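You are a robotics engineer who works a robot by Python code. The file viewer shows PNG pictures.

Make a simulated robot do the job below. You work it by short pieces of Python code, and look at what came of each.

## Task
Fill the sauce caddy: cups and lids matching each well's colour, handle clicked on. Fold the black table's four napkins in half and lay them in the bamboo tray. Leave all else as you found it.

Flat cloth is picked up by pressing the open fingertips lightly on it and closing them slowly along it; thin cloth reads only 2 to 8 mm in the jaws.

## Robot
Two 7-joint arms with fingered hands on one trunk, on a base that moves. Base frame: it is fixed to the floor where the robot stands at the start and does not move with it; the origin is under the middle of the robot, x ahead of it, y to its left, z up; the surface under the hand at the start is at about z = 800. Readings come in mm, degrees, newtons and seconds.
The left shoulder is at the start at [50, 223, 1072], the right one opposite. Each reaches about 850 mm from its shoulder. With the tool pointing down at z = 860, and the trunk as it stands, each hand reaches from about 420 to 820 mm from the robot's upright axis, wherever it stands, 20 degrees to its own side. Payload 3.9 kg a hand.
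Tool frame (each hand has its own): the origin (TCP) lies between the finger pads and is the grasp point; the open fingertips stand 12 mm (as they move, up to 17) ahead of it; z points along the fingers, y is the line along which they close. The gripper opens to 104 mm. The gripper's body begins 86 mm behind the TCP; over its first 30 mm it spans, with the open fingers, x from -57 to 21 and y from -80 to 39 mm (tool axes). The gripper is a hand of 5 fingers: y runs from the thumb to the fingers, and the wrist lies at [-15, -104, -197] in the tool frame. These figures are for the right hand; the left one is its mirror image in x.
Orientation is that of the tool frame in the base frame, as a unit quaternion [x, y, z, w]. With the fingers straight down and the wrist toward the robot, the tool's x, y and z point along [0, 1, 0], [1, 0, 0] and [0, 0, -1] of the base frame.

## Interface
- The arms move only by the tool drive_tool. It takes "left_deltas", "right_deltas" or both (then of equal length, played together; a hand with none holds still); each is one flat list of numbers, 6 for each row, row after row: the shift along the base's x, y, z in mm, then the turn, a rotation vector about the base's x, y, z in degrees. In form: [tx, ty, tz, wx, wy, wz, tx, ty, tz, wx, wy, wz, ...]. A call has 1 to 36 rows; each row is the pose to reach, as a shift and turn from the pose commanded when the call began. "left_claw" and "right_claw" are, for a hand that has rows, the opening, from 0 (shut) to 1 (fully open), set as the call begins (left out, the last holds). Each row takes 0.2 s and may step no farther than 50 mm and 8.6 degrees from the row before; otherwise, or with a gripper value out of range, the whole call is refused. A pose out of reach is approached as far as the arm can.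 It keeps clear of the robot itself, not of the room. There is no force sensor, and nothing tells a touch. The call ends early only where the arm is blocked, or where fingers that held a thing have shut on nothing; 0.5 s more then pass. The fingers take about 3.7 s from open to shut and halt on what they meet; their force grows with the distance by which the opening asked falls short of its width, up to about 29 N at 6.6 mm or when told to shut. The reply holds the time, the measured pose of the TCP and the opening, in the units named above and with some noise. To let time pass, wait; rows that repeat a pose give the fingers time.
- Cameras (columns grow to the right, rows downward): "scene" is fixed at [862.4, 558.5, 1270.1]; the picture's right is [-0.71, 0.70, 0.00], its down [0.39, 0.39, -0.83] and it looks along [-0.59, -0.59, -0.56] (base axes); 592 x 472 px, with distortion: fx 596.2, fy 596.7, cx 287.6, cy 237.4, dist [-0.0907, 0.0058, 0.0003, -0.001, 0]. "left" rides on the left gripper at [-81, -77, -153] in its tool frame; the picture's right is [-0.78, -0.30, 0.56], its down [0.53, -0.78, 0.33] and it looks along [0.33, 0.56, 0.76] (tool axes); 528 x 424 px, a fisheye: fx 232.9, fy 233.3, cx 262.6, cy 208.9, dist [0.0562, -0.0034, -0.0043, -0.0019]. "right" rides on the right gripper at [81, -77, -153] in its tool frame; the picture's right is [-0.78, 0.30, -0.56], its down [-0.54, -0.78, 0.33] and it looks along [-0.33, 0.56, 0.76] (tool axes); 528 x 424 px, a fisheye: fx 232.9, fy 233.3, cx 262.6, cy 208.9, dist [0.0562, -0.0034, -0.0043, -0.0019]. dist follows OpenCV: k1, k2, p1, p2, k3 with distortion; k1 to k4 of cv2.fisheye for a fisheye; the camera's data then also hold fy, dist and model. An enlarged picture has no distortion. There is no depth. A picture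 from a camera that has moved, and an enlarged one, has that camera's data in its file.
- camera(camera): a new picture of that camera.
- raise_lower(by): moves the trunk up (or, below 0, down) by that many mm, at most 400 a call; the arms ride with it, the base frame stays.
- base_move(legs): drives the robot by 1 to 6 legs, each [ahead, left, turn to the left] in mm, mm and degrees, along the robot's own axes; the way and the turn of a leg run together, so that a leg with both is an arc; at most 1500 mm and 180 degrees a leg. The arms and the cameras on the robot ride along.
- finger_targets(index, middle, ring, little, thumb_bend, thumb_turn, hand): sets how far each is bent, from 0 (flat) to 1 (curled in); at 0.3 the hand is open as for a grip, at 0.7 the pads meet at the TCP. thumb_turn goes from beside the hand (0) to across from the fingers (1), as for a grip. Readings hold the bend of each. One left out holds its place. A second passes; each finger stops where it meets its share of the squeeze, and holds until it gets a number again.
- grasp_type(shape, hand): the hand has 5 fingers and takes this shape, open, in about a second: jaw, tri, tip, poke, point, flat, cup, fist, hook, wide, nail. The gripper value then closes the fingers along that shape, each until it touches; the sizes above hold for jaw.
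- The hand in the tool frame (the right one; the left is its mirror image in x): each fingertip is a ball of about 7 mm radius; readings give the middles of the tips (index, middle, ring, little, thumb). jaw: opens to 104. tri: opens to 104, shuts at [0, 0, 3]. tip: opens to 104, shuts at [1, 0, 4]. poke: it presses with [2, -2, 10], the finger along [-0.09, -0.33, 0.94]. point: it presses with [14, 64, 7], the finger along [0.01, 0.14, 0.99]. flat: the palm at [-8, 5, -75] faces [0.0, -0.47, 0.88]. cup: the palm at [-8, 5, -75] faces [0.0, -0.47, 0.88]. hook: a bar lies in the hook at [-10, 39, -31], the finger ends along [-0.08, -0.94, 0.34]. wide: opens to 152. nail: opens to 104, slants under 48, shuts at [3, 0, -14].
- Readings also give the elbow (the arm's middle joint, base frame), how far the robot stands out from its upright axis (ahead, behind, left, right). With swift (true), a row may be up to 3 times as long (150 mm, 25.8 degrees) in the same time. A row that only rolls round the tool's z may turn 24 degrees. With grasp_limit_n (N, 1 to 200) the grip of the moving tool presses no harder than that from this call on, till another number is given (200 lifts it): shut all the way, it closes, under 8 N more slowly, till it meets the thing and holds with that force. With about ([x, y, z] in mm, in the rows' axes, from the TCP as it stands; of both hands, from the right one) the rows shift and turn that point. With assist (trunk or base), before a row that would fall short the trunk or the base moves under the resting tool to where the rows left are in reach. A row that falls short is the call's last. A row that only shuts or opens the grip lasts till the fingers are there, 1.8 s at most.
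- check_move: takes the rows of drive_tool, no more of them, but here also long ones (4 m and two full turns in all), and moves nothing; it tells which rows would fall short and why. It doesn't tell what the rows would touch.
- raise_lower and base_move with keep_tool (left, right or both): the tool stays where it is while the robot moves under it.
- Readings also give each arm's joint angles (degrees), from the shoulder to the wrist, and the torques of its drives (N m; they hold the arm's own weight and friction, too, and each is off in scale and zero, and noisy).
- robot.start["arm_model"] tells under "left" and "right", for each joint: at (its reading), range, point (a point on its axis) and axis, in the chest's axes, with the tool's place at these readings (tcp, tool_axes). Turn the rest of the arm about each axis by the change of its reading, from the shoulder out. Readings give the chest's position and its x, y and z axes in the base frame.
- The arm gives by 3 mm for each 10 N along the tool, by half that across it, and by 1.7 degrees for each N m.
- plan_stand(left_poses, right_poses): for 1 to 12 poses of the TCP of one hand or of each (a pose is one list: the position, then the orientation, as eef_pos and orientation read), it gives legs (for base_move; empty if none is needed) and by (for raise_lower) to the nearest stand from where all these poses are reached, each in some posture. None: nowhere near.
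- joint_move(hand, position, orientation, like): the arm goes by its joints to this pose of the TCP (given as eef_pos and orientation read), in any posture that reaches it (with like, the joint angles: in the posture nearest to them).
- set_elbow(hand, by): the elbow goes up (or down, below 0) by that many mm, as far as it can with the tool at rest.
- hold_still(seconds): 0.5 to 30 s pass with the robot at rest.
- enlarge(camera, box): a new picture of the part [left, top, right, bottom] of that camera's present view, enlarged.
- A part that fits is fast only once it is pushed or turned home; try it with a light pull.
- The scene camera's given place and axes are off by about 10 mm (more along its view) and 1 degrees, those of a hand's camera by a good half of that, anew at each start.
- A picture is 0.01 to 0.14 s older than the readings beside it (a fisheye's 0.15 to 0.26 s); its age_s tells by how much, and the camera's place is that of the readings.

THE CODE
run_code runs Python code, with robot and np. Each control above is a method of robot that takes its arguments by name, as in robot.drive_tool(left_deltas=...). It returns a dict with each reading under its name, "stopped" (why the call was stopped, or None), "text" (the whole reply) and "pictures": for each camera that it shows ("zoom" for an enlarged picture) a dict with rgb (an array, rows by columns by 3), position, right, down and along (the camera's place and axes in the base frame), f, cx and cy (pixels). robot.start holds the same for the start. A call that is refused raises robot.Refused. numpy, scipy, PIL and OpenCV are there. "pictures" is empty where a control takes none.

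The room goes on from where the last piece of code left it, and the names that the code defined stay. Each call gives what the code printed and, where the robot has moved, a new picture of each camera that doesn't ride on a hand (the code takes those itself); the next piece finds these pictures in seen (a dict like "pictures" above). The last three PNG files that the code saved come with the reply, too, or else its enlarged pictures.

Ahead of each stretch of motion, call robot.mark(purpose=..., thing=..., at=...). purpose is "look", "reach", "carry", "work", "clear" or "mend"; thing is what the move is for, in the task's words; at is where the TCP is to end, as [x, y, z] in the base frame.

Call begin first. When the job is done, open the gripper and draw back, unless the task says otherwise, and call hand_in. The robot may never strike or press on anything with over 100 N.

Request:
begin()

```text
The code runs in /workdir/runs/start0.
clock: 0.0
left_eef_pos: [389.0, 323.2, 1003.5]
left_orientation: [0.707, 0.707, -0.001, 0.0]
left_grip_width: 103.7
left_shape: jaw
left_bend: [0.3, 0.3, 0.3, 0.3, 0.3, 0.97]
left_fingertips: [[-5.6, 57.6, 2.9], [11.0, 58.8, 3.5], [26.6, 59.6, 0.3], [43.0, 56.7, -18.5], [-0.3, -58.4, 2.1]]
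left_joint angles: [62.0, 75.8, -18.3, 132.7, 79.4, -98.5, 46.2]
left_joint torques: [7.48, 6.07, 5.76, -1.48, -0.67, 0.48, 0.14]
left_elbow: [131.0, 539.0, 1036.0]
right_eef_pos: [437.1, 4.2, 988.4]
right_orientation: [0.708, 0.707, -0.001, 0.0]
right_grip_width: 103.7
right_shape: jaw
right_bend: [0.3, 0.3, 0.3, 0.3, 0.3, 0.97]
right_fingertips: [[5.8, 57.7, 2.7], [-11.8, 59.1, 4.2], [-28.2, 58.9, 0.0], [-42.3, 57.6, -18.9], [0.5, -59.1, 1.7]]
right_joint angles: [114.1, 19.5, -83.8, 115.6, -108.2, 97.5, -86.1]
right_joint torques: [12.38, -0.36, 5.99, -2.93, -0.74, 0.03, 0.34]
right_elbow: [353.0, -314.0, 1161.0]
trunk travel left (down, up): [-194.0, 198.0]
robot x, y, heading: [-0.3, -1.1, -0.0]
stands out: [510.0, 420.0, 620.0, 370.0]
chest position: [11.7, 1.7, 1076.6]
chest axes: [[0.99, -0.0003, -0.141], [0.0, 1.0, -0.0016], [0.141, 0.0016, 0.99]]
at 0 s; pictures: scene
```

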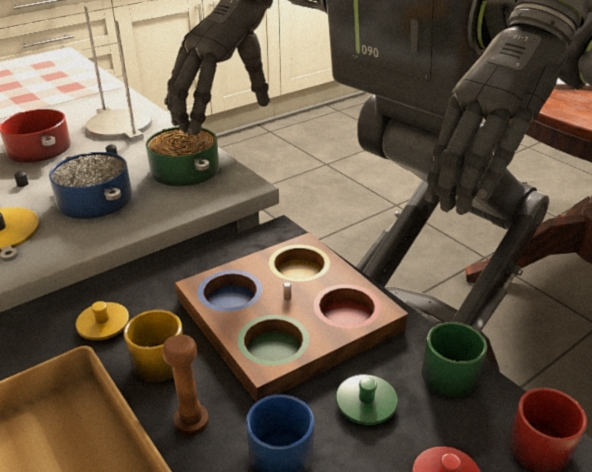

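```python
from PIL import Image
import cv2, json
print(robot.start.keys())
print(robot.start['arm_model'])
P={}
for c in ['scene','left','right']:
    r=robot.camera(camera=c)
    p=r['pictures'][c]; P[c]=p
    print(c,{k:v for k,v in p.items() if k!='rgb'})
    im=Image.fromarray(p['rgb']); im=im.resize((im.width*2,im.height*2),Image.LANCZOS); im.save(f'{c}.png')
print(r['text'])
```

```text
dict_keys(['stopped', 'text', 'clock', 'left_eef_pos', 'left_orientation', 'left_grip_width', 'left_shape', 'left_bend', 'left_fingertips', 'left_joint angles', 'left_joint torques', 'left_elbow', 'right_eef_pos', 'right_orientation', 'right_grip_width', 'right_shape', 'right_bend', 'right_fingertips', 'right_joint angles', 'right_joint torques', 'right_elbow', 'trunk travel left (down, up)', 'robot x, y, heading', 'stands out', 'chest position', 'chest axes', 'pictures', 'arm_model'])
{'left': {'at': [61.96, 75.82, -18.29, 132.67, 79.37, -98.54, 46.21], 'range': [[-66.0, 170.0], [-23.0, 147.0], [-147.0, 147.0], [2.0, 144.0], [-164.0, 164.0], [-115.0, 115.0], [-172.0, 172.0]], 'point': [[38.6, 151.8, 0.7], [38.6, 221.3, 0.8], [59.9, 316.7, -10.3], [123.7, 537.5, -22.4], [173.2, 481.6, 42.3], [251.0, 334.6, 163.3], [290.0, 334.7, 124.5]], 'axis': [[0.0002, -1.0, -0.0016], [0.469, -0.0013, 0.8832], [-0.2161, -0.9698, 0.1133], [0.6659, -0.2313, -0.7092], [-0.3785, 0.7145, -0.5884], [-0.5089, -0.6916, -0.5125], [-0.7083, -0.0018, 0.7059]], 'slides': [False, False, False, False, False, False, False], 'tcp': [382.2, 320.0, -17.3], 'tool_axes': [[-0.0008, 1.0, 0.0017], [0.99, 0.0006, 0.1409], [0.1409, 0.0018, -0.99]]}, 'right': {'at': [114.11, 19.47, -83.76, 115.63, -108.22, 97.52, -86.07], 'range': [[-66.0, 170.0], [-23.0, 147.0], [-147.0, 147.0], [2.0, 144.0], [-164.0, 164.0], [-115.0,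 115.0], [-172.0, 172.0]], 'point': [[38.7, -155.2, 0.2], [38.7, -224.8, 0.1], [123.3, -257.6, 38.0], [325.7, -315.3, 131.2], [329.9, -217.5, 144.7], [301.1, -14.2, 154.2], [340.1, -14.1, 115.4]], 'axis': [[0.0002, -1.0, -0.0016], [0.4096, 0.0015, -0.9123], [0.8602, -0.3337, 0.3856], [-0.4402, -0.1041, 0.8919], [-0.1399, 0.9891, 0.0464], [-0.7048, -0.0665, -0.7062], [0.7078, 0.0008, -0.7064]], 'slides': [False, False, False, False, False, False, False], 'tcp': [432.2, 1.1, -26.4], 'tool_axes': [[0.0008, 1.0, 0.002], [0.9901, -0.0011, 0.1401], [0.1401, 0.0018, -0.9901]]}}
scene {'position': array([ 862.4,  558.5, 1270.1]), 'right': array([-0.7095,  0.7047,  0.    ]), 'down': array([ 0.3913,  0.3939, -0.8317]), 'along': array([-0.5861, -0.5901, -0.5552]), 'f': 596.2, 'cx': 287.6, 'cy': 237.4, 'fy': 596.7, 'dist': array([-0.0907,  0.0058,  0.0003, -0.001 ,  0.    ]), 'model': 'radial', 'age_s': 0.08}
left {'position': array([ 311.9,  242.3, 1157.1]), 'right': array([-0.2967, -0.7783, -0.5535]), 'down': array([-0.7787,  0.5326, -0.3315]), 'along': array([ 0.5529,  0.3327, -0.764 ]), 'f': 232.9, 'cx': 262.6, 'cy': 208.9, 'fy': 233.3, 'dist': array([ 0.0562, -0.0034, -0.0043, -0.0019]), 'model': 'fisheye', 'age_s': 0.186}
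right {'position': array([ 361.1,   85.1, 1140.3]), 'right': array([ 0.2981, -0.7745,  0.5578]), 'down': array([-0.7783, -0.5356, -0.3278]), 'along': array([ 0.5527, -0.3364, -0.7625]), 'f': 232.9, 'cx': 262.6, 'cy': 208.9, 'fy': 233.3, 'dist': array([ 0.0562, -0.0034, -0.0043, -0.0019]), 'model': 'fisheye', 'age_s': 0.165}
taken
at 0 s; pictures: scene.png, left.png, right.png
```

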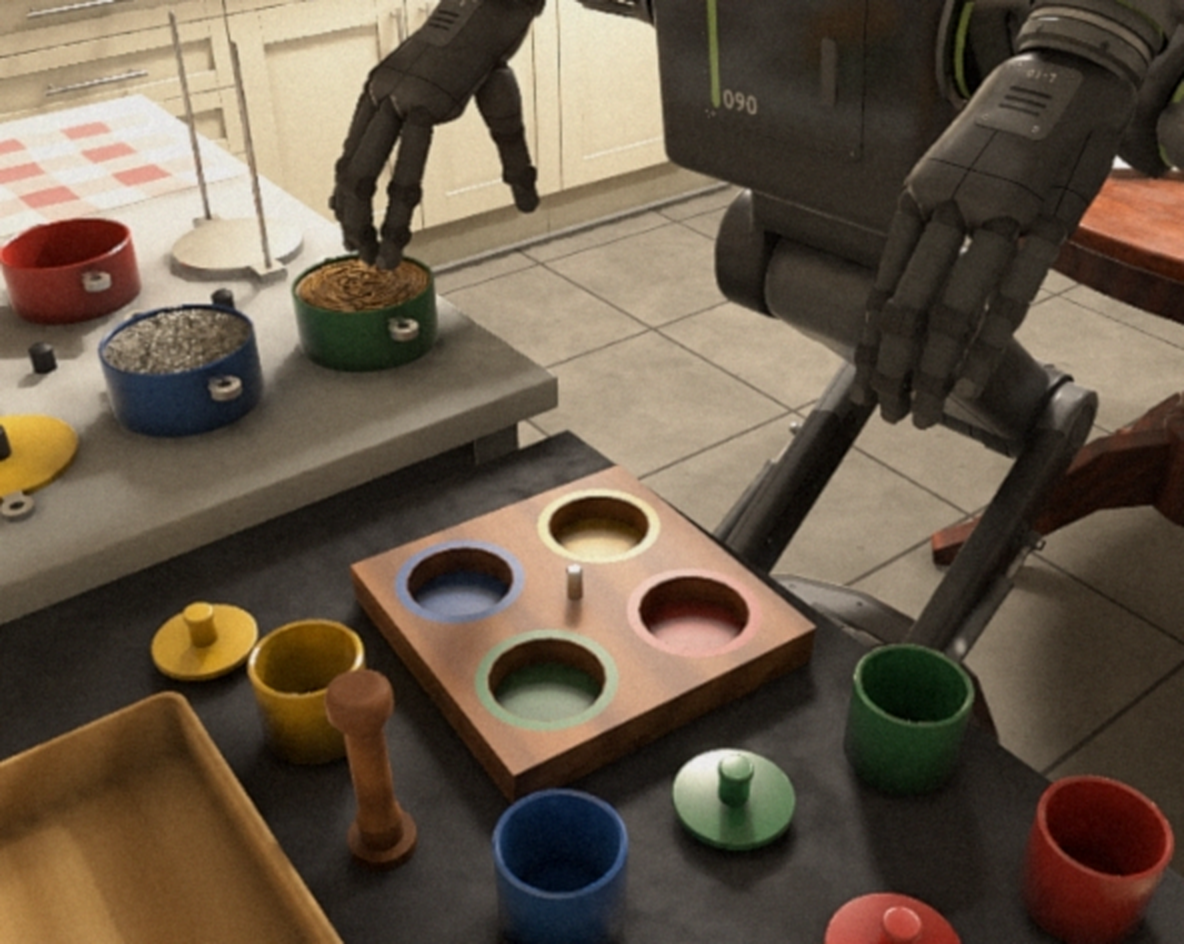

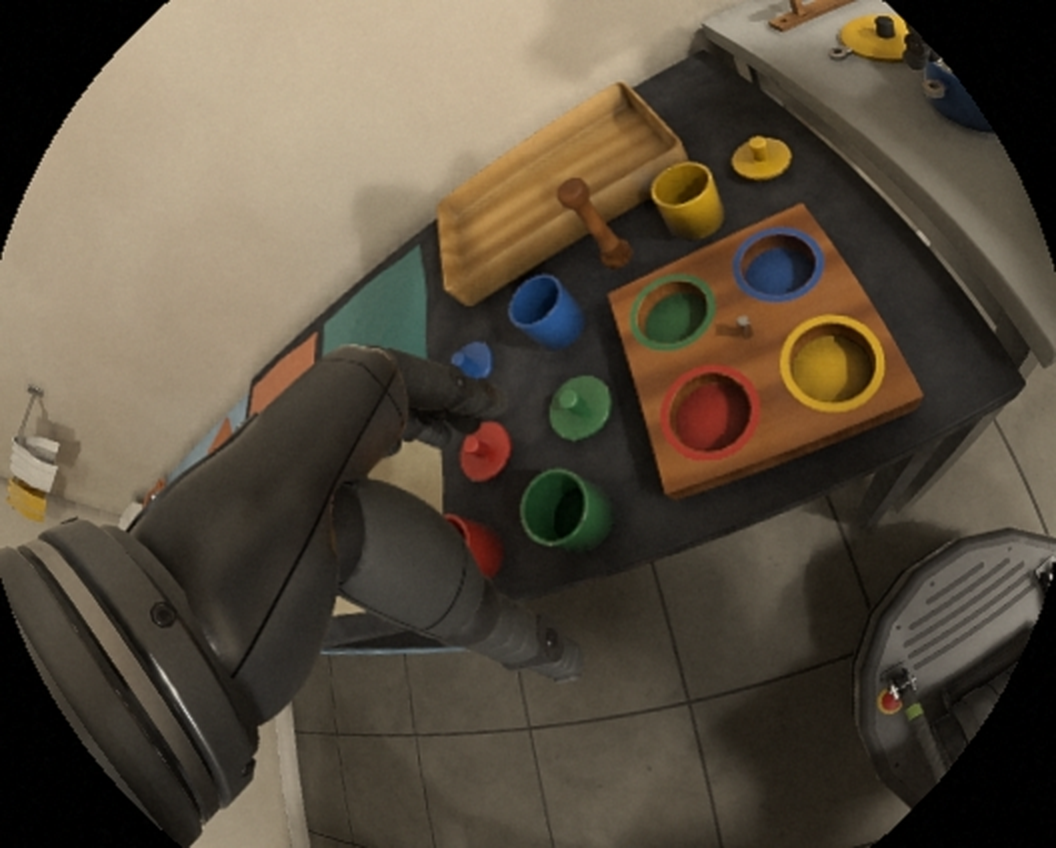

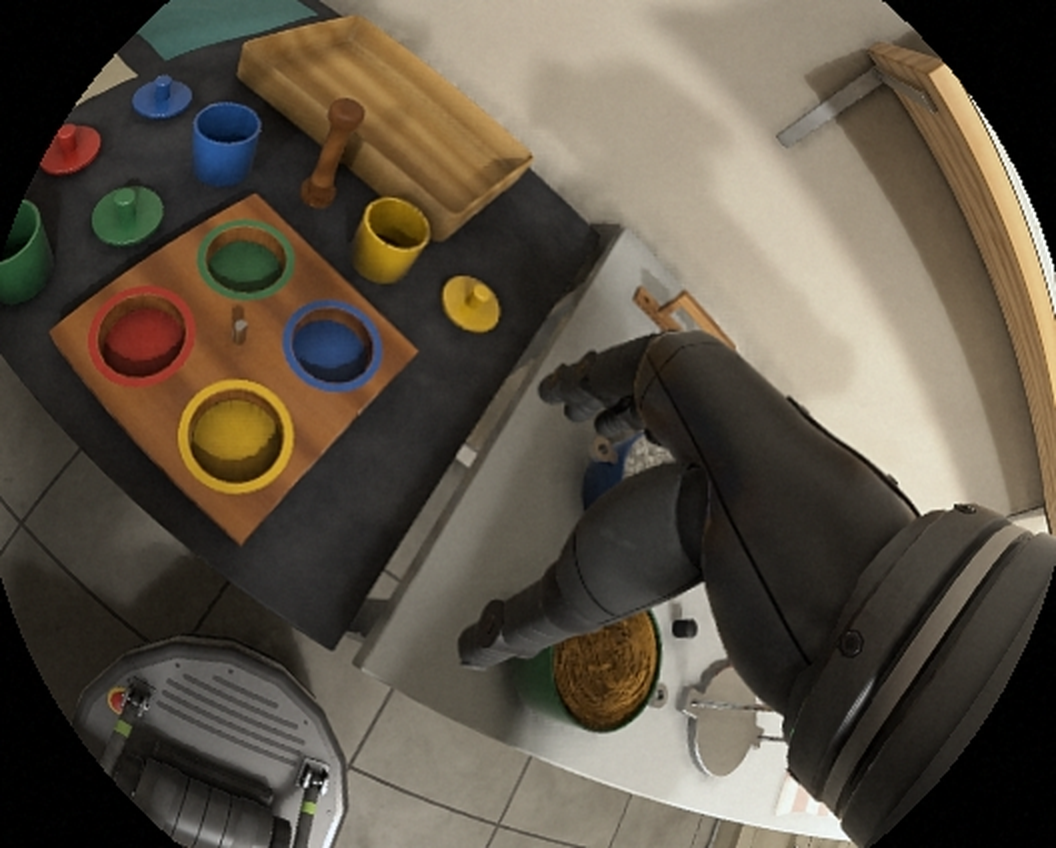

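```python
from scipy.spatial.transform import Rotation as Rot
from scipy.optimize import least_squares
from PIL import ImageDraw
def camR(p): 
    R=np.array([p['right'],p['down'],p['along']],float)
    U,S,Vt=np.linalg.svd(R); return U@Vt
def proj(p,X):
    X=np.atleast_2d(np.array(X,float))
    c=(X-np.array(p['position']))@camR(p).T
    fy=p.get('fy',p['f']); m=p.get('model',None); d=p.get('dist',None)
    if m=='fisheye':
        r=np.hypot(c[:,0],c[:,1]); th=np.arctan2(r,c[:,2])
        td=th*(1+d[0]*th**2+d[1]*th**4+d[2]*th**6+d[3]*th**8)
        s=td/np.maximum(r,1e-9); x=c[:,0]*s; y=c[:,1]*s
    else:
        x=c[:,0]/c[:,2]; y=c[:,1]/c[:,2]
        if d is not None and m=='radial':
            r2=x*x+y*y; k=1+d[0]*r2+d[1]*r2**2+d[4]*r2**3
            x,y=x*k+2*d[2]*x*y+d[3]*(r2+2*x*x), y*k+d[2]*(r2+2*y*y)+2*d[3]*x*y
        bad=c[:,2]<=1; x=np.where(bad,-1e3,x)
    return np.stack([p['f']*x+p['cx'],fy*y+p['cy']],1)
def ray(p,uv):
    uv=np.atleast_2d(np.array(uv,float))
    fy=p.get('fy',p['f']); m=p.get('model',None); d=p.get('dist',None)
    x=(uv[:,0]-p['cx'])/p['f']; y=(uv[:,1]-p['cy'])/fy
    if m=='fisheye':
        td=np.hypot(x,y); th=td.copy()
        for i in range(20):
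            f=th*(1+d[0]*th**2+d[1]*th**4+d[2]*th**6+d[3]*th**8)-td
            df=1+3*d[0]*th**2+5*d[1]*th**4+7*d[2]*th**6+9*d[3]*th**8
            th-=f/df
        s=np.sin(th)/np.maximum(td,1e-9); c=np.stack([x*s,y*s,np.cos(th)],1)
    else:
        if d is not None and m=='radial':
            x0,y0=x.copy(),y.copy()
            for i in range(20):
                r2=x*x+y*y; k=1+d[0]*r2+d[1]*r2**2+d[4]*r2**3
                x,y=(x0-(2*d[2]*x*y+d[3]*(r2+2*x*x)))/k,(y0-(d[2]*(r2+2*y*y)+2*d[3]*x*y))/k
        c=np.stack([x,y,np.ones_like(x)],1); c/=np.linalg.norm(c,axis=1)[:,None]
    return c@camR(p)
def onz(p,uv,z):
    r=ray(p,uv); o=np.array(p['position']); t=(z-o[2])/r[:,2]
    return o+r*t[:,None]
def tri(obs):
    A=np.zeros((3,3)); b=np.zeros(3); L=[]
    for p,uv in obs:
        r=ray(p,uv)[0]; o=np.array(p['position']); M=np.eye(3)-np.outer(r,r); A+=M; b+=M@o; L.append((M,o))
    X=np.linalg.solve(A,b)
    return X,[round(float(np.linalg.norm(M@(X-o))),1) for M,o in L]
def ortho(p,z,x0,x1,y0,y1,s=1.5,grid=50):
    # up = +x, left = +y
    xs=np.arange(x1,x0,-1/s); ys=np.arange(y1,y0,-1/s)
    XX,YY=np.meshgrid(xs,ys,indexing='ij')
    uv=proj(p,np.stack([XX.ravel(),YY.ravel(),np.full(XX.size,z)],1)).reshape(len(xs),len(ys),2).astype(np.float32)
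    im=cv2.remap(p['rgb'],uv[...,0],uv[...,1],cv2.INTER_CUBIC)
    im=Image.fromarray(im); d=ImageDraw.Draw(im,'RGBA')
    if grid:
        for x in np.arange(np.ceil(x0/grid)*grid,x1,grid):
            d.line([(0,(x1-x)*s),(im.width,(x1-x)*s)],fill=(255,255,255,60)); d.text((2,(x1-x)*s),str(int(x)),fill=(0,255,255,255))
        for y in np.arange(np.ceil(y0/grid)*grid,y1,grid):
            d.line([((y1-y)*s,0),((y1-y)*s,im.height)],fill=(255,255,255,60)); d.text(((y1-y)*s+2,2),str(int(y)),fill=(0,255,255,255))
    return im
S,L,R=P['scene'],P['left'],P['right']
def h(u,v): return [(u+0.5)/2-0.5,(v+0.5)/2-0.5]
pts={'pin top':[(574,568),(744,321),(241,327)],
'yel well':[(599,526),(832,363),(236,436)],
'red well':[(694,612),(711,412),(142,336)],
'grn well':[(547,680),(673,312),(246,260)],
'blu well':[(460,582),(779,264),(333,346)],
'c1':[(352,568),(805,204),(418,351)],
'c2':[(514,775),(608,294),(254,193)],
'c3':[(815,626),(670,493),(50,331)],
'c4':[(619,465),(923,397),(241,544)],
'table corner':[(568,430),(1024,382),(333,651)],
'handle top':[(360,688),(573,192),(346,110)],
'grn knob':[(736,766),(568,399),(123,196)],
'yel knob':[(199,611),(759,144),(481,293)],
'yel cup':[(306,657),(682,183),(396,222)],
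'blu cup':[(561,837),(535,303),(227,122)],
}
for k,v in pts.items():
    print(k,*[ (np.round(a),b) for a,b in [tri([(S,h(*v[0])),(L,h(*v[1])),(R,h(*v[2]))]),tri([(L,h(*v[1])),(R,h(*v[2]))])]])
```

```text
pin top (array([495., 179., 852.]), [5.8, 6.1, 10.3]) (array([514., 179., 820.]), [1.2, 1.2])
yel well (array([437., 143., 833.]), [6.4, 6.5, 11.1]) (array([452., 139., 795.]), [1.3, 1.3])
red well (array([457., 237., 832.]), [6.4, 5.5, 10.5]) (array([473., 243., 798.]), [0.9, 0.9])
grn well (array([553., 218., 832.]), [5.5, 5.4, 9.7]) (array([576., 222., 801.]), [1.2, 1.2])
blu well (array([532., 123., 833.]), [5.6, 5.6, 10.0]) (array([555., 117., 800.]), [2.0, 2.0])
c1 (array([569.,  66., 834.]), [6.0, 4.9, 10.4]) (array([594.,  55., 804.]), [3.9, 3.9])
c2 (array([610., 256., 834.]), [4.5, 5.0, 8.5]) (array([636., 263., 807.]), [0.7, 0.7])
c3 (array([420., 294., 832.]), [6.5, 4.5, 10.2]) (array([431., 304., 801.]), [1.6, 1.6])
c4 (array([380., 105., 833.]), [7.0, 6.9, 11.7]) (array([389.,  96., 792.]), [1.4, 1.4])
table corner (array([347.,  21., 811.]), [7.7, 6.9, 12.5]) (array([352.,  -2., 761.]), [0.8, 0.8])
handle top (array([667., 226., 910.]), [3.1, 5.5, 7.7]) (array([694., 230., 891.]), [2.7, 2.7])
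grn knob (array([534., 332., 839.]), [4.1, 5.5, 8.5]) (array([554., 346., 809.]), [0.1, 0.1])
yel knob (array([657.,  46., 840.]), [4.0, 6.0, 9.4]) (array([690.,  34., 810.]), [4.1, 4.1])
yel cup (array([646., 141., 861.]), [4.6, 3.9, 8.0]) (array([671., 138., 840.]), [2.5, 2.5])
blu cup (array([634., 315., 860.]), [3.6, 6.3, 8.9]) (array([664., 329., 831.]), [2.0, 2.0])
at 0 s; pictures: none, as the robot has not moved
```

```python
def zoom(c,box,name=None,show=True):
    r=robot.enlarge(camera=c,box=[int(b) for b in box]); p=r['pictures']['zoom']
    if name: Image.fromarray(p['rgb']).save(name+'.png')
    return p
Z1=zoom('scene',[160,215,420,410],'z1')
Z2=zoom('left',[290,85,480,255],'z2')
Z3=zoom('right',[15,85,220,280],'z3')
for z in (Z1,Z2,Z3): print(z['rgb'].shape,{k:v for k,v in z.items() if k!='rgb'})
```

```text
(476, 592, 3) {'position': array([ 862.4,  558.5, 1270.1]), 'right': array([-0.7095,  0.7047,  0.    ]), 'down': array([ 0.3913,  0.3939, -0.8317]), 'along': array([-0.5861, -0.5901, -0.5552]), 'f': 1341.4, 'cx': 290.0, 'cy': 66.8, 'age_s': 0.08}
(528, 528, 3) {'position': array([ 311.9,  242.3, 1157.1]), 'right': array([-0.2967, -0.7783, -0.5535]), 'down': array([-0.7787,  0.5326, -0.3315]), 'along': array([ 0.5529,  0.3327, -0.764 ]), 'f': 402.5, 'cx': -48.0, 'cy': 373.3, 'age_s': 0.186}
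(528, 528, 3) {'position': array([ 361.1,   85.1, 1140.3]), 'right': array([ 0.2981, -0.7745,  0.5578]), 'down': array([-0.7783, -0.5356, -0.3278]), 'along': array([ 0.5527, -0.3364, -0.7625]), 'f': 200.8, 'cx': 430.5, 'cy': 430.5, 'age_s': 0.165}
at 0 s; pictures: z1.png, z2.png, z3.png
```

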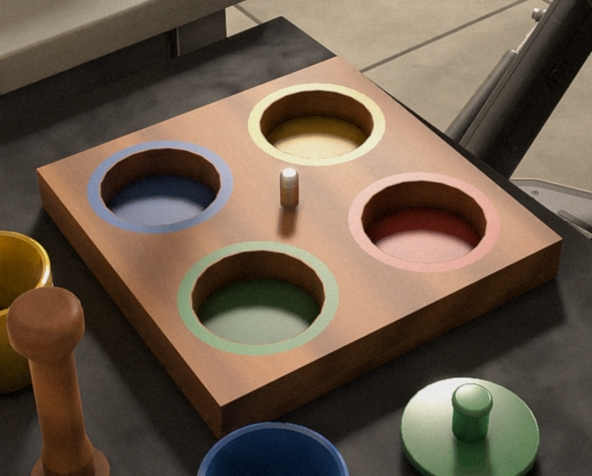

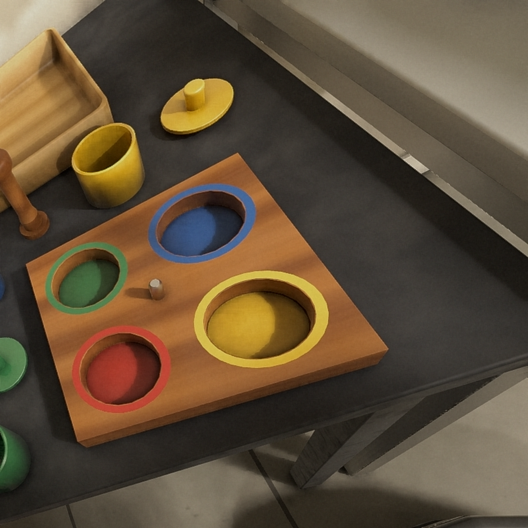

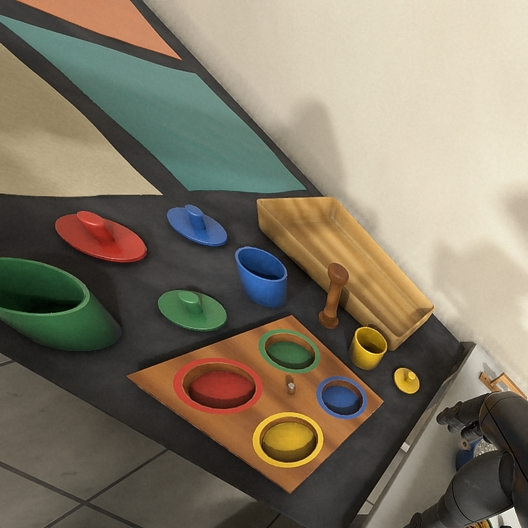

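```python
st=robot.start
def T_of(r,hand):
    return np.array(r[hand+'_eef_pos'],float),Rot.from_quat(r[hand+'_orientation']).as_matrix()
def tips(r,hand):
    t,Rm=T_of(r,hand); return t+np.array(r[hand+'_fingertips'])@Rm.T
def draw(p,X,name=None,rad=None,scale=2,im=None,col=(0,255,255)):
    if im is None:
        im=Image.fromarray(p['rgb']); im=im.resize((im.width*scale,im.height*scale),Image.LANCZOS)
    d=ImageDraw.Draw(im)
    X=np.atleast_2d(X)
    for x,uv in zip(X,proj(p,X)):
        u,v=(uv+0.5)*scale-0.5
        rr=1.2 if rad is None else rad*p['f']*scale/np.linalg.norm(x-p['position'])
        d.ellipse([u-rr,v-rr,u+rr,v+rr],outline=col)
    if name: im.save(name+'.png')
    return im
def gam(p,g=0.6):
    q=dict(p); q['rgb']=(255*(p['rgb']/255.)**g).astype(np.uint8); return q
ZR=zoom('scene',[150,40,290,150]); ZL=zoom('scene',[405,130,515,225])
draw(gam(ZR),tips(st,'right'),'a',rad=7); draw(gam(ZL),tips(st,'left'),'b',rad=7)
```

```text
at 0 s; pictures: a.png, b.png
```

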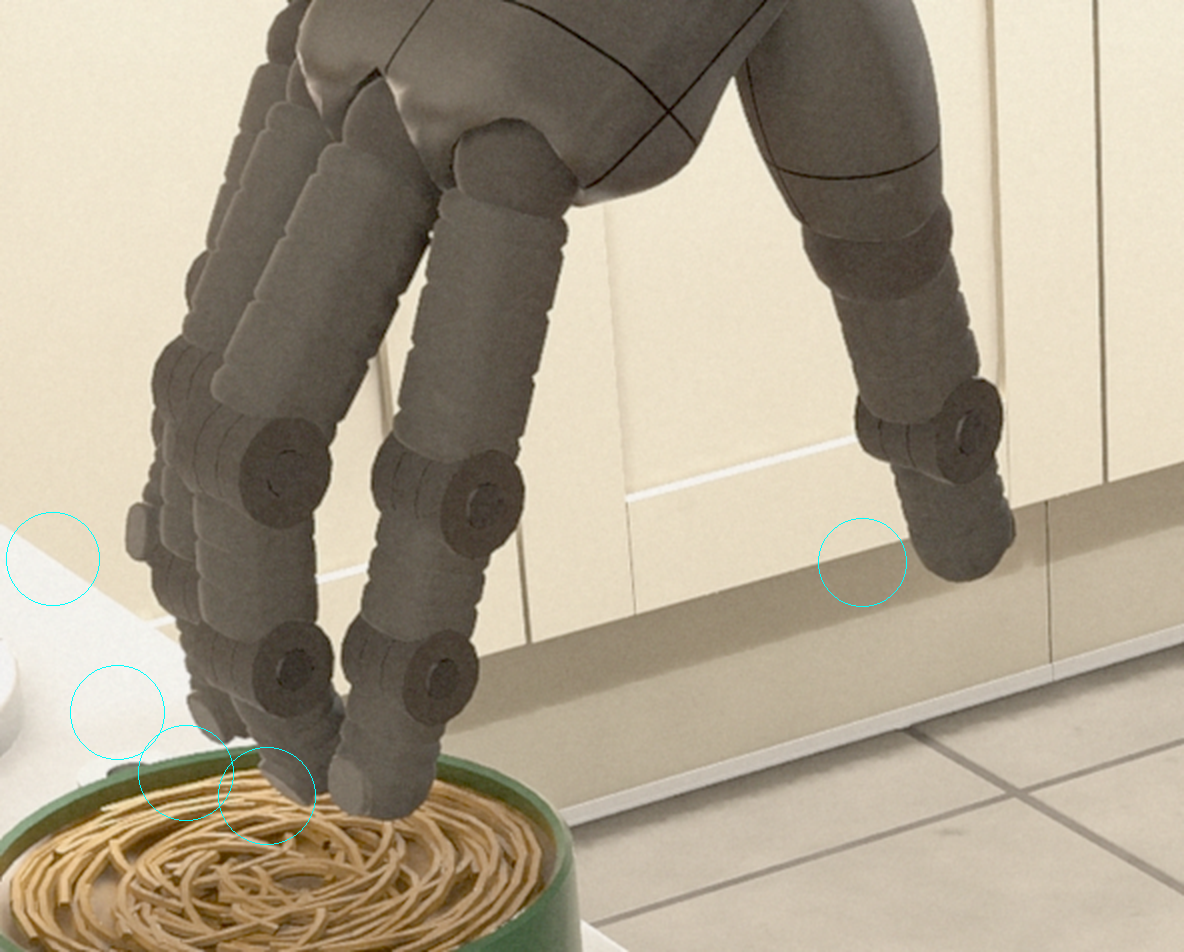

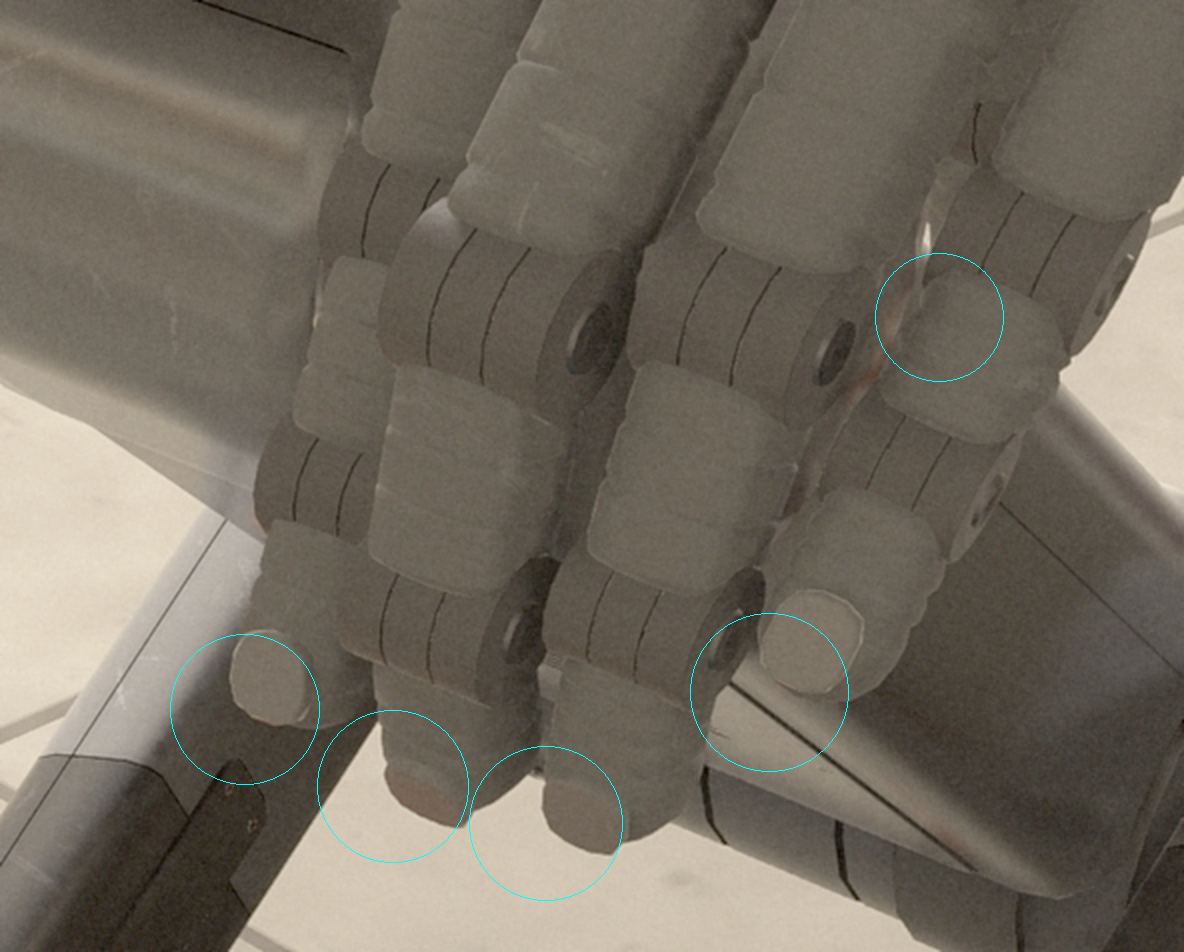

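```python
ZRf=zoom('right',[215,160,345,345]); ZLf=zoom('left',[183,160,313,345])
draw(gam(ZRf),tips(st,'right'),'a',rad=7); draw(gam(ZLf),tips(st,'left'),'b',rad=7)
```

```text
at 0 s; pictures: a.png, b.png
```

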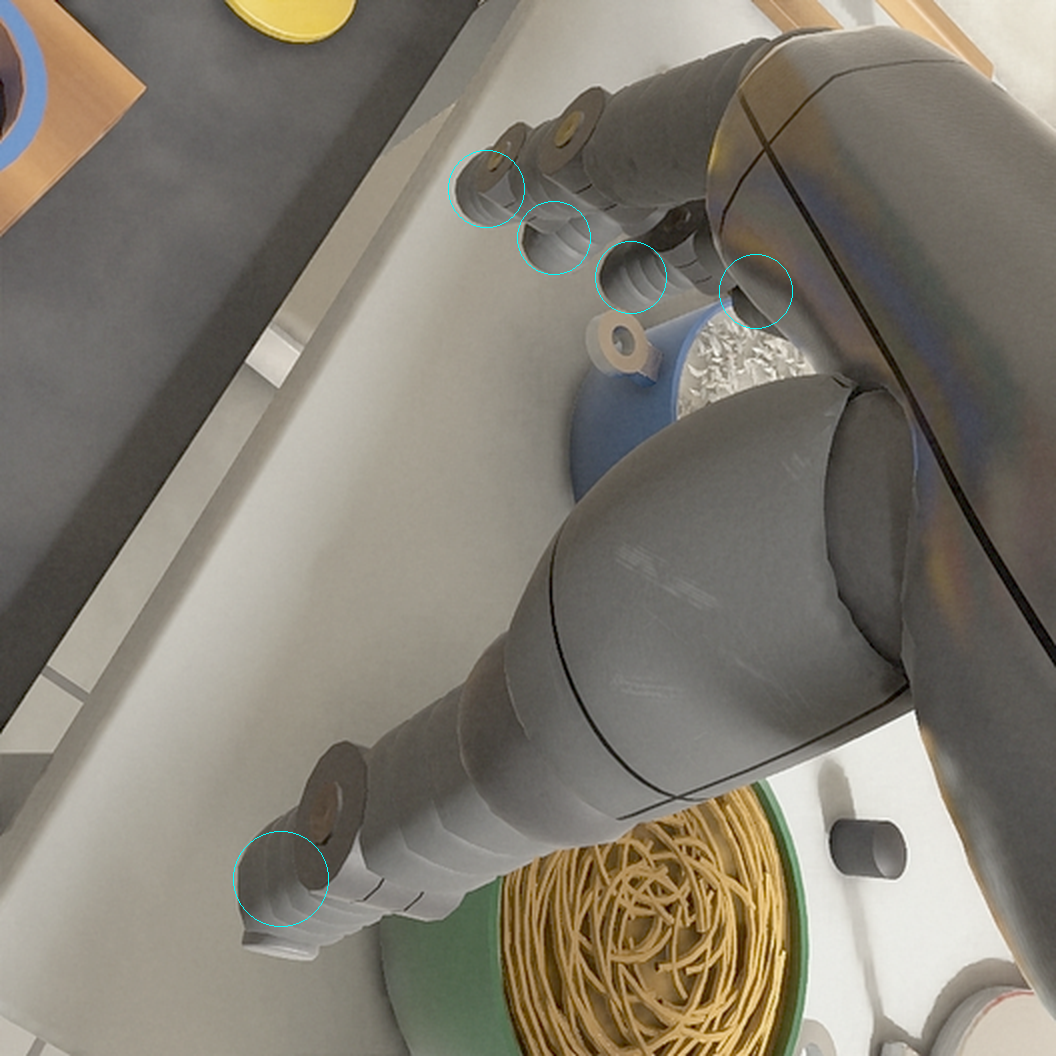

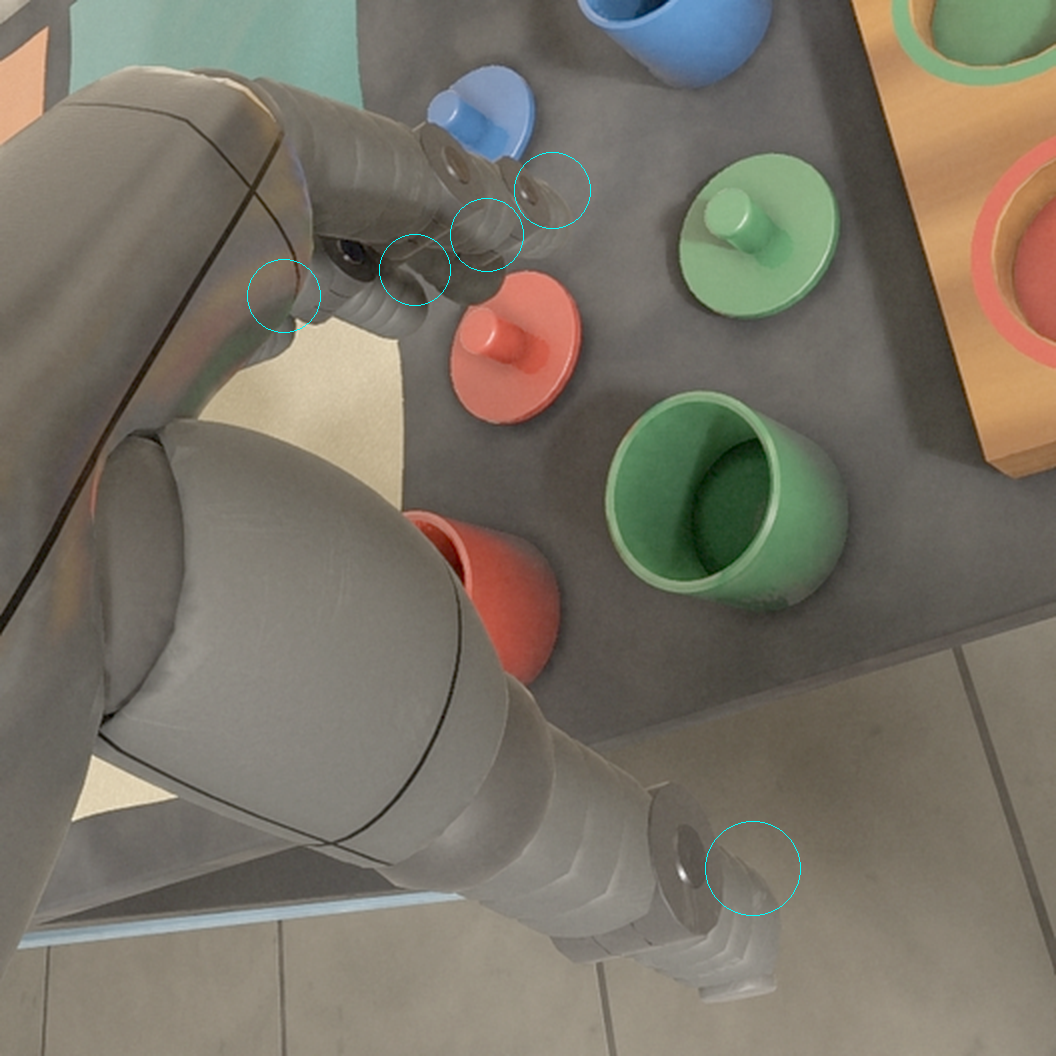

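```python
from scipy.ndimage import map_coordinates, gaussian_filter
CAL={c:np.zeros(6) for c in ['scene','left','right']}
def cor(p,cal=None):
    k=(CAL if cal is None else cal)[p['cam']]
    R0=camR(p); q=dict(p)
    q['position']=np.array(p['position'])+R0.T@k[:3]
    R1=Rot.from_rotvec(np.radians(k[3:])).as_matrix()@R0
    q['right'],q['down'],q['along']=R1
    return q
def cam(c):
    p=robot.camera(camera=c)['pictures'][c]; p['cam']=c; return p
def zoom(c,box,name=None):
    W,H=(592,472) if c=='scene' else (528,424)
    b=[int(max(0,box[0])),int(max(0,box[1])),int(min(W,box[2])),int(min(H,box[3]))]
    p=robot.enlarge(camera=c,box=b)['pictures']['zoom']; p['cam']=c
    if name: Image.fromarray(p['rgb']).save(name+'.png')
    return p
for p,c in [(S,'scene'),(L,'left'),(R,'right'),(ZR,'scene'),(ZL,'scene'),(ZRf,'right'),(ZLf,'left'),(Z1,'scene'),(Z2,'left'),(Z3,'right')]: p['cam']=c
def circ(c,r,n=72,a0=0,a1=360):
    a=np.radians(np.linspace(a0,a1,n,endpoint=(a1-a0<360)))
    return np.array(c,float)+np.stack([r*np.cos(a),r*np.sin(a),0*a],1)
def edges(q,c,r,w=3.0,n=72,a0=0,a1=360,sig=1.0):
    # search radial (in the plane) +-w mm for strongest colour edge; returns pixel points and strength
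    img=gaussian_filter(q['rgb'].astype(float),(sig,sig,0))
    ts=np.linspace(-w,w,61)
    UV=np.stack([proj(q,circ(c,r+t,n,a0,a1)) for t in ts],1)
    V=np.stack([map_coordinates(img[...,k],[UV[...,1],UV[...,0]],order=1,mode='nearest') for k in range(3)],-1)
    G=np.linalg.norm(V[:,2:]-V[:,:-2],axis=-1)/np.linalg.norm(UV[:,2:]-UV[:,:-2],axis=-1)
    i=G.argmax(1); ar=np.arange(n)
    uv=UV[ar,i+1]; ok=(i>0)&(i<G.shape[1]-1)&(uv[:,0]>1)&(uv[:,1]>1)&(uv[:,0]<img.shape[1]-2)&(uv[:,1]<img.shape[0]-2)&(G[ar,i]>2)
    return uv[ok]
def fitcirc(q,uv,z,c,r,fs=0.3,fixr=False):
    X=onz(q,uv,z)[:,:2]
    s=least_squares(lambda k:np.linalg.norm(X-k[:2],axis=1)-(r if fixr else k[2]),[c[0],c[1],r],loss='cauchy',f_scale=fs)
    return np.array([s.x[0],s.x[1],z]),(r if fixr else s.x[2]),s.fun
def zat(c,base,X,rad):
    uv=proj(cor(base),np.vstack([circ(X,rad,16),np.array(X)+[0,0,rad*.5],np.array(X)-[0,0,rad*.5]]))
    return zoom(c,[*uv.min(0),*(uv.max(0)+1)])
def sheet(ims,name,cols=3,size=400):
    rows=(len(ims)+cols-1)//cols; o=Image.new('RGB',(cols*size,rows*size))
    for i,im in enumerate(ims):
        im=im.copy(); im.thumbnail((size,size),Image.LANCZOS); o.paste(im,((i%cols)*size,(i//cols)*size))
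    o.save(name+'.png')
def dots(p,uv,scale=1,col=(255,0,255),im=None):
    if im is None:
        im=Image.fromarray(p['rgb']); im=im.resize((im.width*scale,im.height*scale),Image.LANCZOS)
    d=ImageDraw.Draw(im)
    for u,v in (np.array(uv)+.5)*scale-.5: d.ellipse([u-1,v-1,u+1,v+1],fill=col)
    return im
CE=[]; ims=[]
for k in ['yel well','red well','grn well','blu well']:
    for b,uv in zip((S,L,R),pts[k]):
        z=810; c=onz(b,h(*uv),z)[0]
        Zp=zat(b['cam'],b,c,52)
        # coarse: outer radius of ring
        best=None
        r0={'scene':41.5,'left':39.5,'right':39.5}[b['cam']]
        e=edges(Zp,c,r0,3.5); c,r,f=fitcirc(Zp,e,z,c,r0,1.0)
        e=edges(Zp,c,r,1.8); c,r,f=fitcirc(Zp,e,z,c,r)
        e=e[np.abs(f)<0.8]
        print(k,b['cam'],c.round(1),round(r,1),len(e),np.median(np.abs(f)).round(2))
        CE.append((k,Zp,e)); ims.append(dots(Zp,e))
sheet(ims,'a',3,380)
```

```text
yel well scene [406.9 121.7 810. ] 40.2 72 0.33
yel well left [445.3 142.  810. ] 40.4 72 0.07
yel well right [450.1 136.5 810. ] 40.6 72 0.06
red well scene [429.  222.3 810. ] 40.2 72 0.29
red well left [467.  243.8 810. ] 40.5 72 0.06
red well right [470.4 238.8 810. ] 40.6 72 0.11
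grn well scene [530.6 202.  810. ] 40.0 72 0.25
grn well left [568.6 222.6 810. ] 40.5 72 0.09
grn well right [573.4 218.9 810. ] 40.8 72 0.12
blu well scene [508.6 101.8 810. ] 40.0 72 0.3
blu well left [547.  120.9 810. ] 40.3 72 0.11
blu well right [553.2 116.2 810. ] 40.9 72 0.11
at 0 s; pictures: a.png
```

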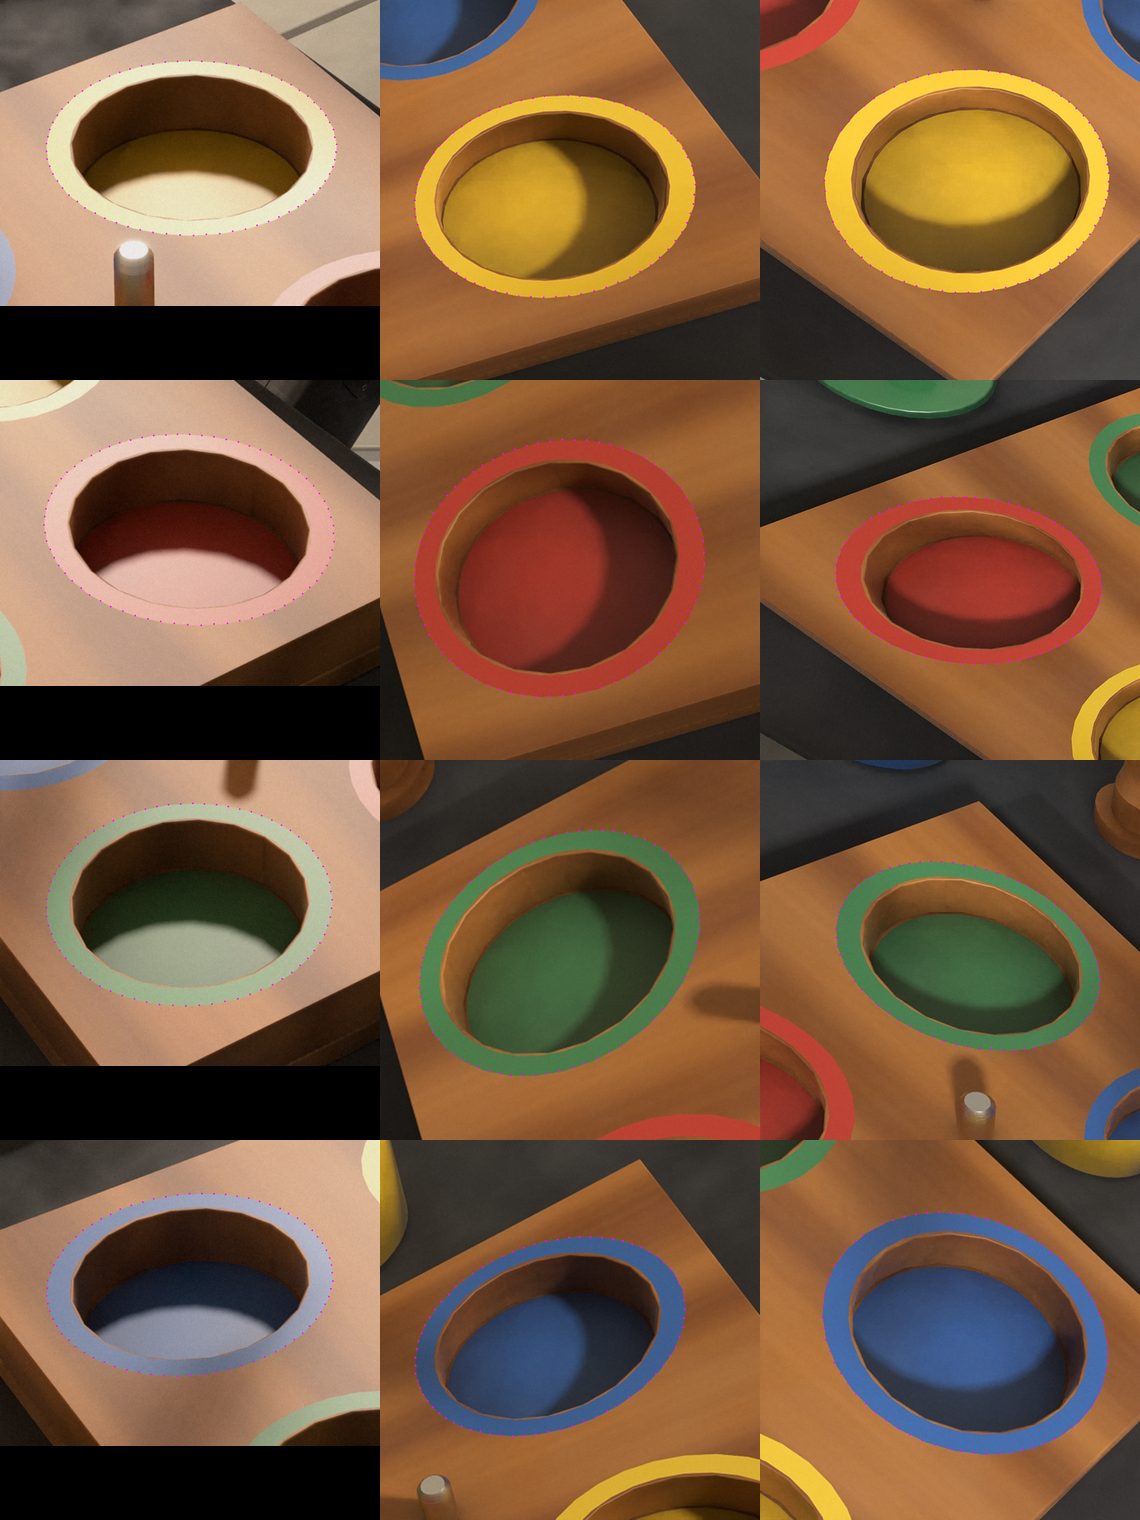

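```python
tr,tl=tips(st,'right'),tips(st,'left')
KN=[(ZR,h(386,771),tr[0]),(ZR,h(962,532),tr[4]),(ZL,h(311,655),tl[0]),(ZL,h(455,735),tl[1]),(ZL,h(618,768),tl[2]),(ZL,h(838,628),tl[3]),
(ZRf,h(493,187),tr[0]),(ZRf,h(558,238),tr[1]),(ZRf,h(635,276),tr[2]),(ZRf,h(285,888),tr[4]),
(ZLf,h(530,222),tl[0]),(ZLf,h(467,270),tl[1]),(ZLf,h(390,303),tl[2]),(ZLf,h(730,925),tl[4])]
PO={k:[(b,h(*uv),1.2) for b,uv in zip((S,L,R),pts[k])] for k in ['pin top','c1','c2','c3','c4','table corner','handle top','grn knob','yel knob']}
# circles: name -> [x,y], group -> [z,r]
CC={'yel well':[445,142],'red well':[467,243],'grn well':[568,222],'blu well':[547,120]}
CG={k:'well' for k in CC}; GR={'well':[815,40]}
def perp(q,uv,X):
    r=ray(q,uv)[0]; d=X-q['position']; v=d-r*(d@r); Rm=camR(q)
    return v
def bundle(verbose=True):
    global PX
    cams=['scene','left','right']; cn=list(CC); gn=list(GR); pn=list(PO)
    x0=np.concatenate([np.concatenate([CAL[c] for c in cams]),np.ravel([CC[k] for k in cn]),np.ravel([GR[k] for k in gn]),np.ravel([tri([(cor(b),uv) for b,uv,s in PO[k]])[0] for k in pn])])
    def unp(x):
        cal={c:x[6*i:6*i+6] for i,c in enumerate(cams)}; o=18
        cc={k:x[o+2*i:o+2*i+2] for i,k in enumerate(cn)}; o+=2*len(cn)
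        gr={k:x[o+2*i:o+2*i+2] for i,k in enumerate(gn)}; o+=2*len(gn)
        px={k:x[o+3*i:o+3*i+3] for i,k in enumerate(pn)}
        return cal,cc,gr,px
    def res(x,parts=False):
        cal,cc,gr,px=unp(x); out=[]
        out.append(cal['scene']/[7,7,14,.8,.8,.8]); out.append(cal['left']/[4,4,7,.5,.5,.5]); out.append(cal['right']/[4,4,7,.5,.5,.5])
        for p,uv,X in KN: out.append(perp(cor(p,cal),uv,X)/1.2)
        for k in pn:
            for p,uv,s in PO[k]: out.append(perp(cor(p,cal),uv,px[k])/s)
        for k,p,e in CE:
            z,r=gr[CG[k]]; e=e[::3]; X=onz(cor(p,cal),e,z)[:,:2]
            out.append((np.linalg.norm(X-cc[k],axis=1)-r)/0.5)
        return out if parts else np.concatenate(out)
    s=least_squares(res,x0,loss='soft_l1',f_scale=2)
    cal,cc,gr,PX=unp(s.x); CAL.update(cal); CC.update(cc); GR.update(gr)
    sd=np.sqrt(np.diag(np.linalg.inv(s.jac.T@s.jac))); c2,cc2,gr2,_=unp(sd)
    if verbose:
        for c in cams: print(c,cal[c].round(2),c2[c].round(2))
        for k in cn: print(k,cc[k].round(1),cc2[k].round(1))
        for k in gn: print(k,gr[k].round(1),gr2[k].round(1))
        for k in pn: print(k,PX[k].round(1))
        print([round(float(np.sqrt(np.mean(o**2))),1) for o in res(s.x,True)])
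bundle()
```

```text
scene [ -1.16  -1.09 -19.01   0.7    1.04  -0.28] [2.06 1.13 2.02 0.09 0.16 0.1 ]
left [ 2.97 -6.27 -1.35 -0.13 -0.26  0.45] [0.9  0.91 0.94 0.17 0.16 0.12]
right [ 0.66 -2.08 -1.49  0.48  0.51 -0.27] [0.87 0.87 0.9  0.17 0.17 0.13]
yel well [444.4 137.3] [0.6 0.5]
red well [464.5 235.2] [0.6 0.5]
grn well [562.3 215.2] [0.8 0.5]
blu well [542.3 117.2] [0.7 0.6]
well [826.1  38.9] [0.8 0.1]
pin top [502.7 175.3 845.7]
c1 [580.6  58.4 824.6]
c2 [620.7 254.3 826.7]
c3 [425.9 292.2 826.2]
c4 [385.5  98.5 825.2]
table corner [351.2  10.8 799.6]
handle top [679.5 223.5 904.9]
grn knob [542.2 331.7 832.2]
yel knob [671.9  37.4 830.6]
[0.9, 0.8, 0.7, 0.0, 0.2, 0.5, 0.6, 0.3, 0.4, 0.3, 0.2, 0.2, 0.8, 0.5, 0.1, 0.5, 0.9, 0.1, 0.2, 0.2, 0.4, 0.9, 0.6, 0.2, 0.5, 0.6, 0.3, 0.7, 0.6, 0.3, 0.3, 0.1, 0.0, 0.4, 0.4, 0.7, 0.6, 0.5, 0.4, 0.2, 0.5, 0.6, 0.4, 0.6, 0.2, 0.2, 0.1, 0.1, 0.2, 0.2, 0.1, 0.2, 0.1, 0.2, 0.2, 0.2]
at 0 s; pictures: none, as the robot has not moved
```

```python
ortho(cor(L),800,300,1050,-50,1300,s=1.0).save('a.png')
Zw=zoom('right',[0,0,200,230]); 
ortho(cor(Zw),800,300,1050,-50,1300,s=1.0).save('b.png')
Zw2=zoom('left',[20,100,230,340],'c')
```

```text
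at 0 s; pictures: a.png, b.png, c.png
```

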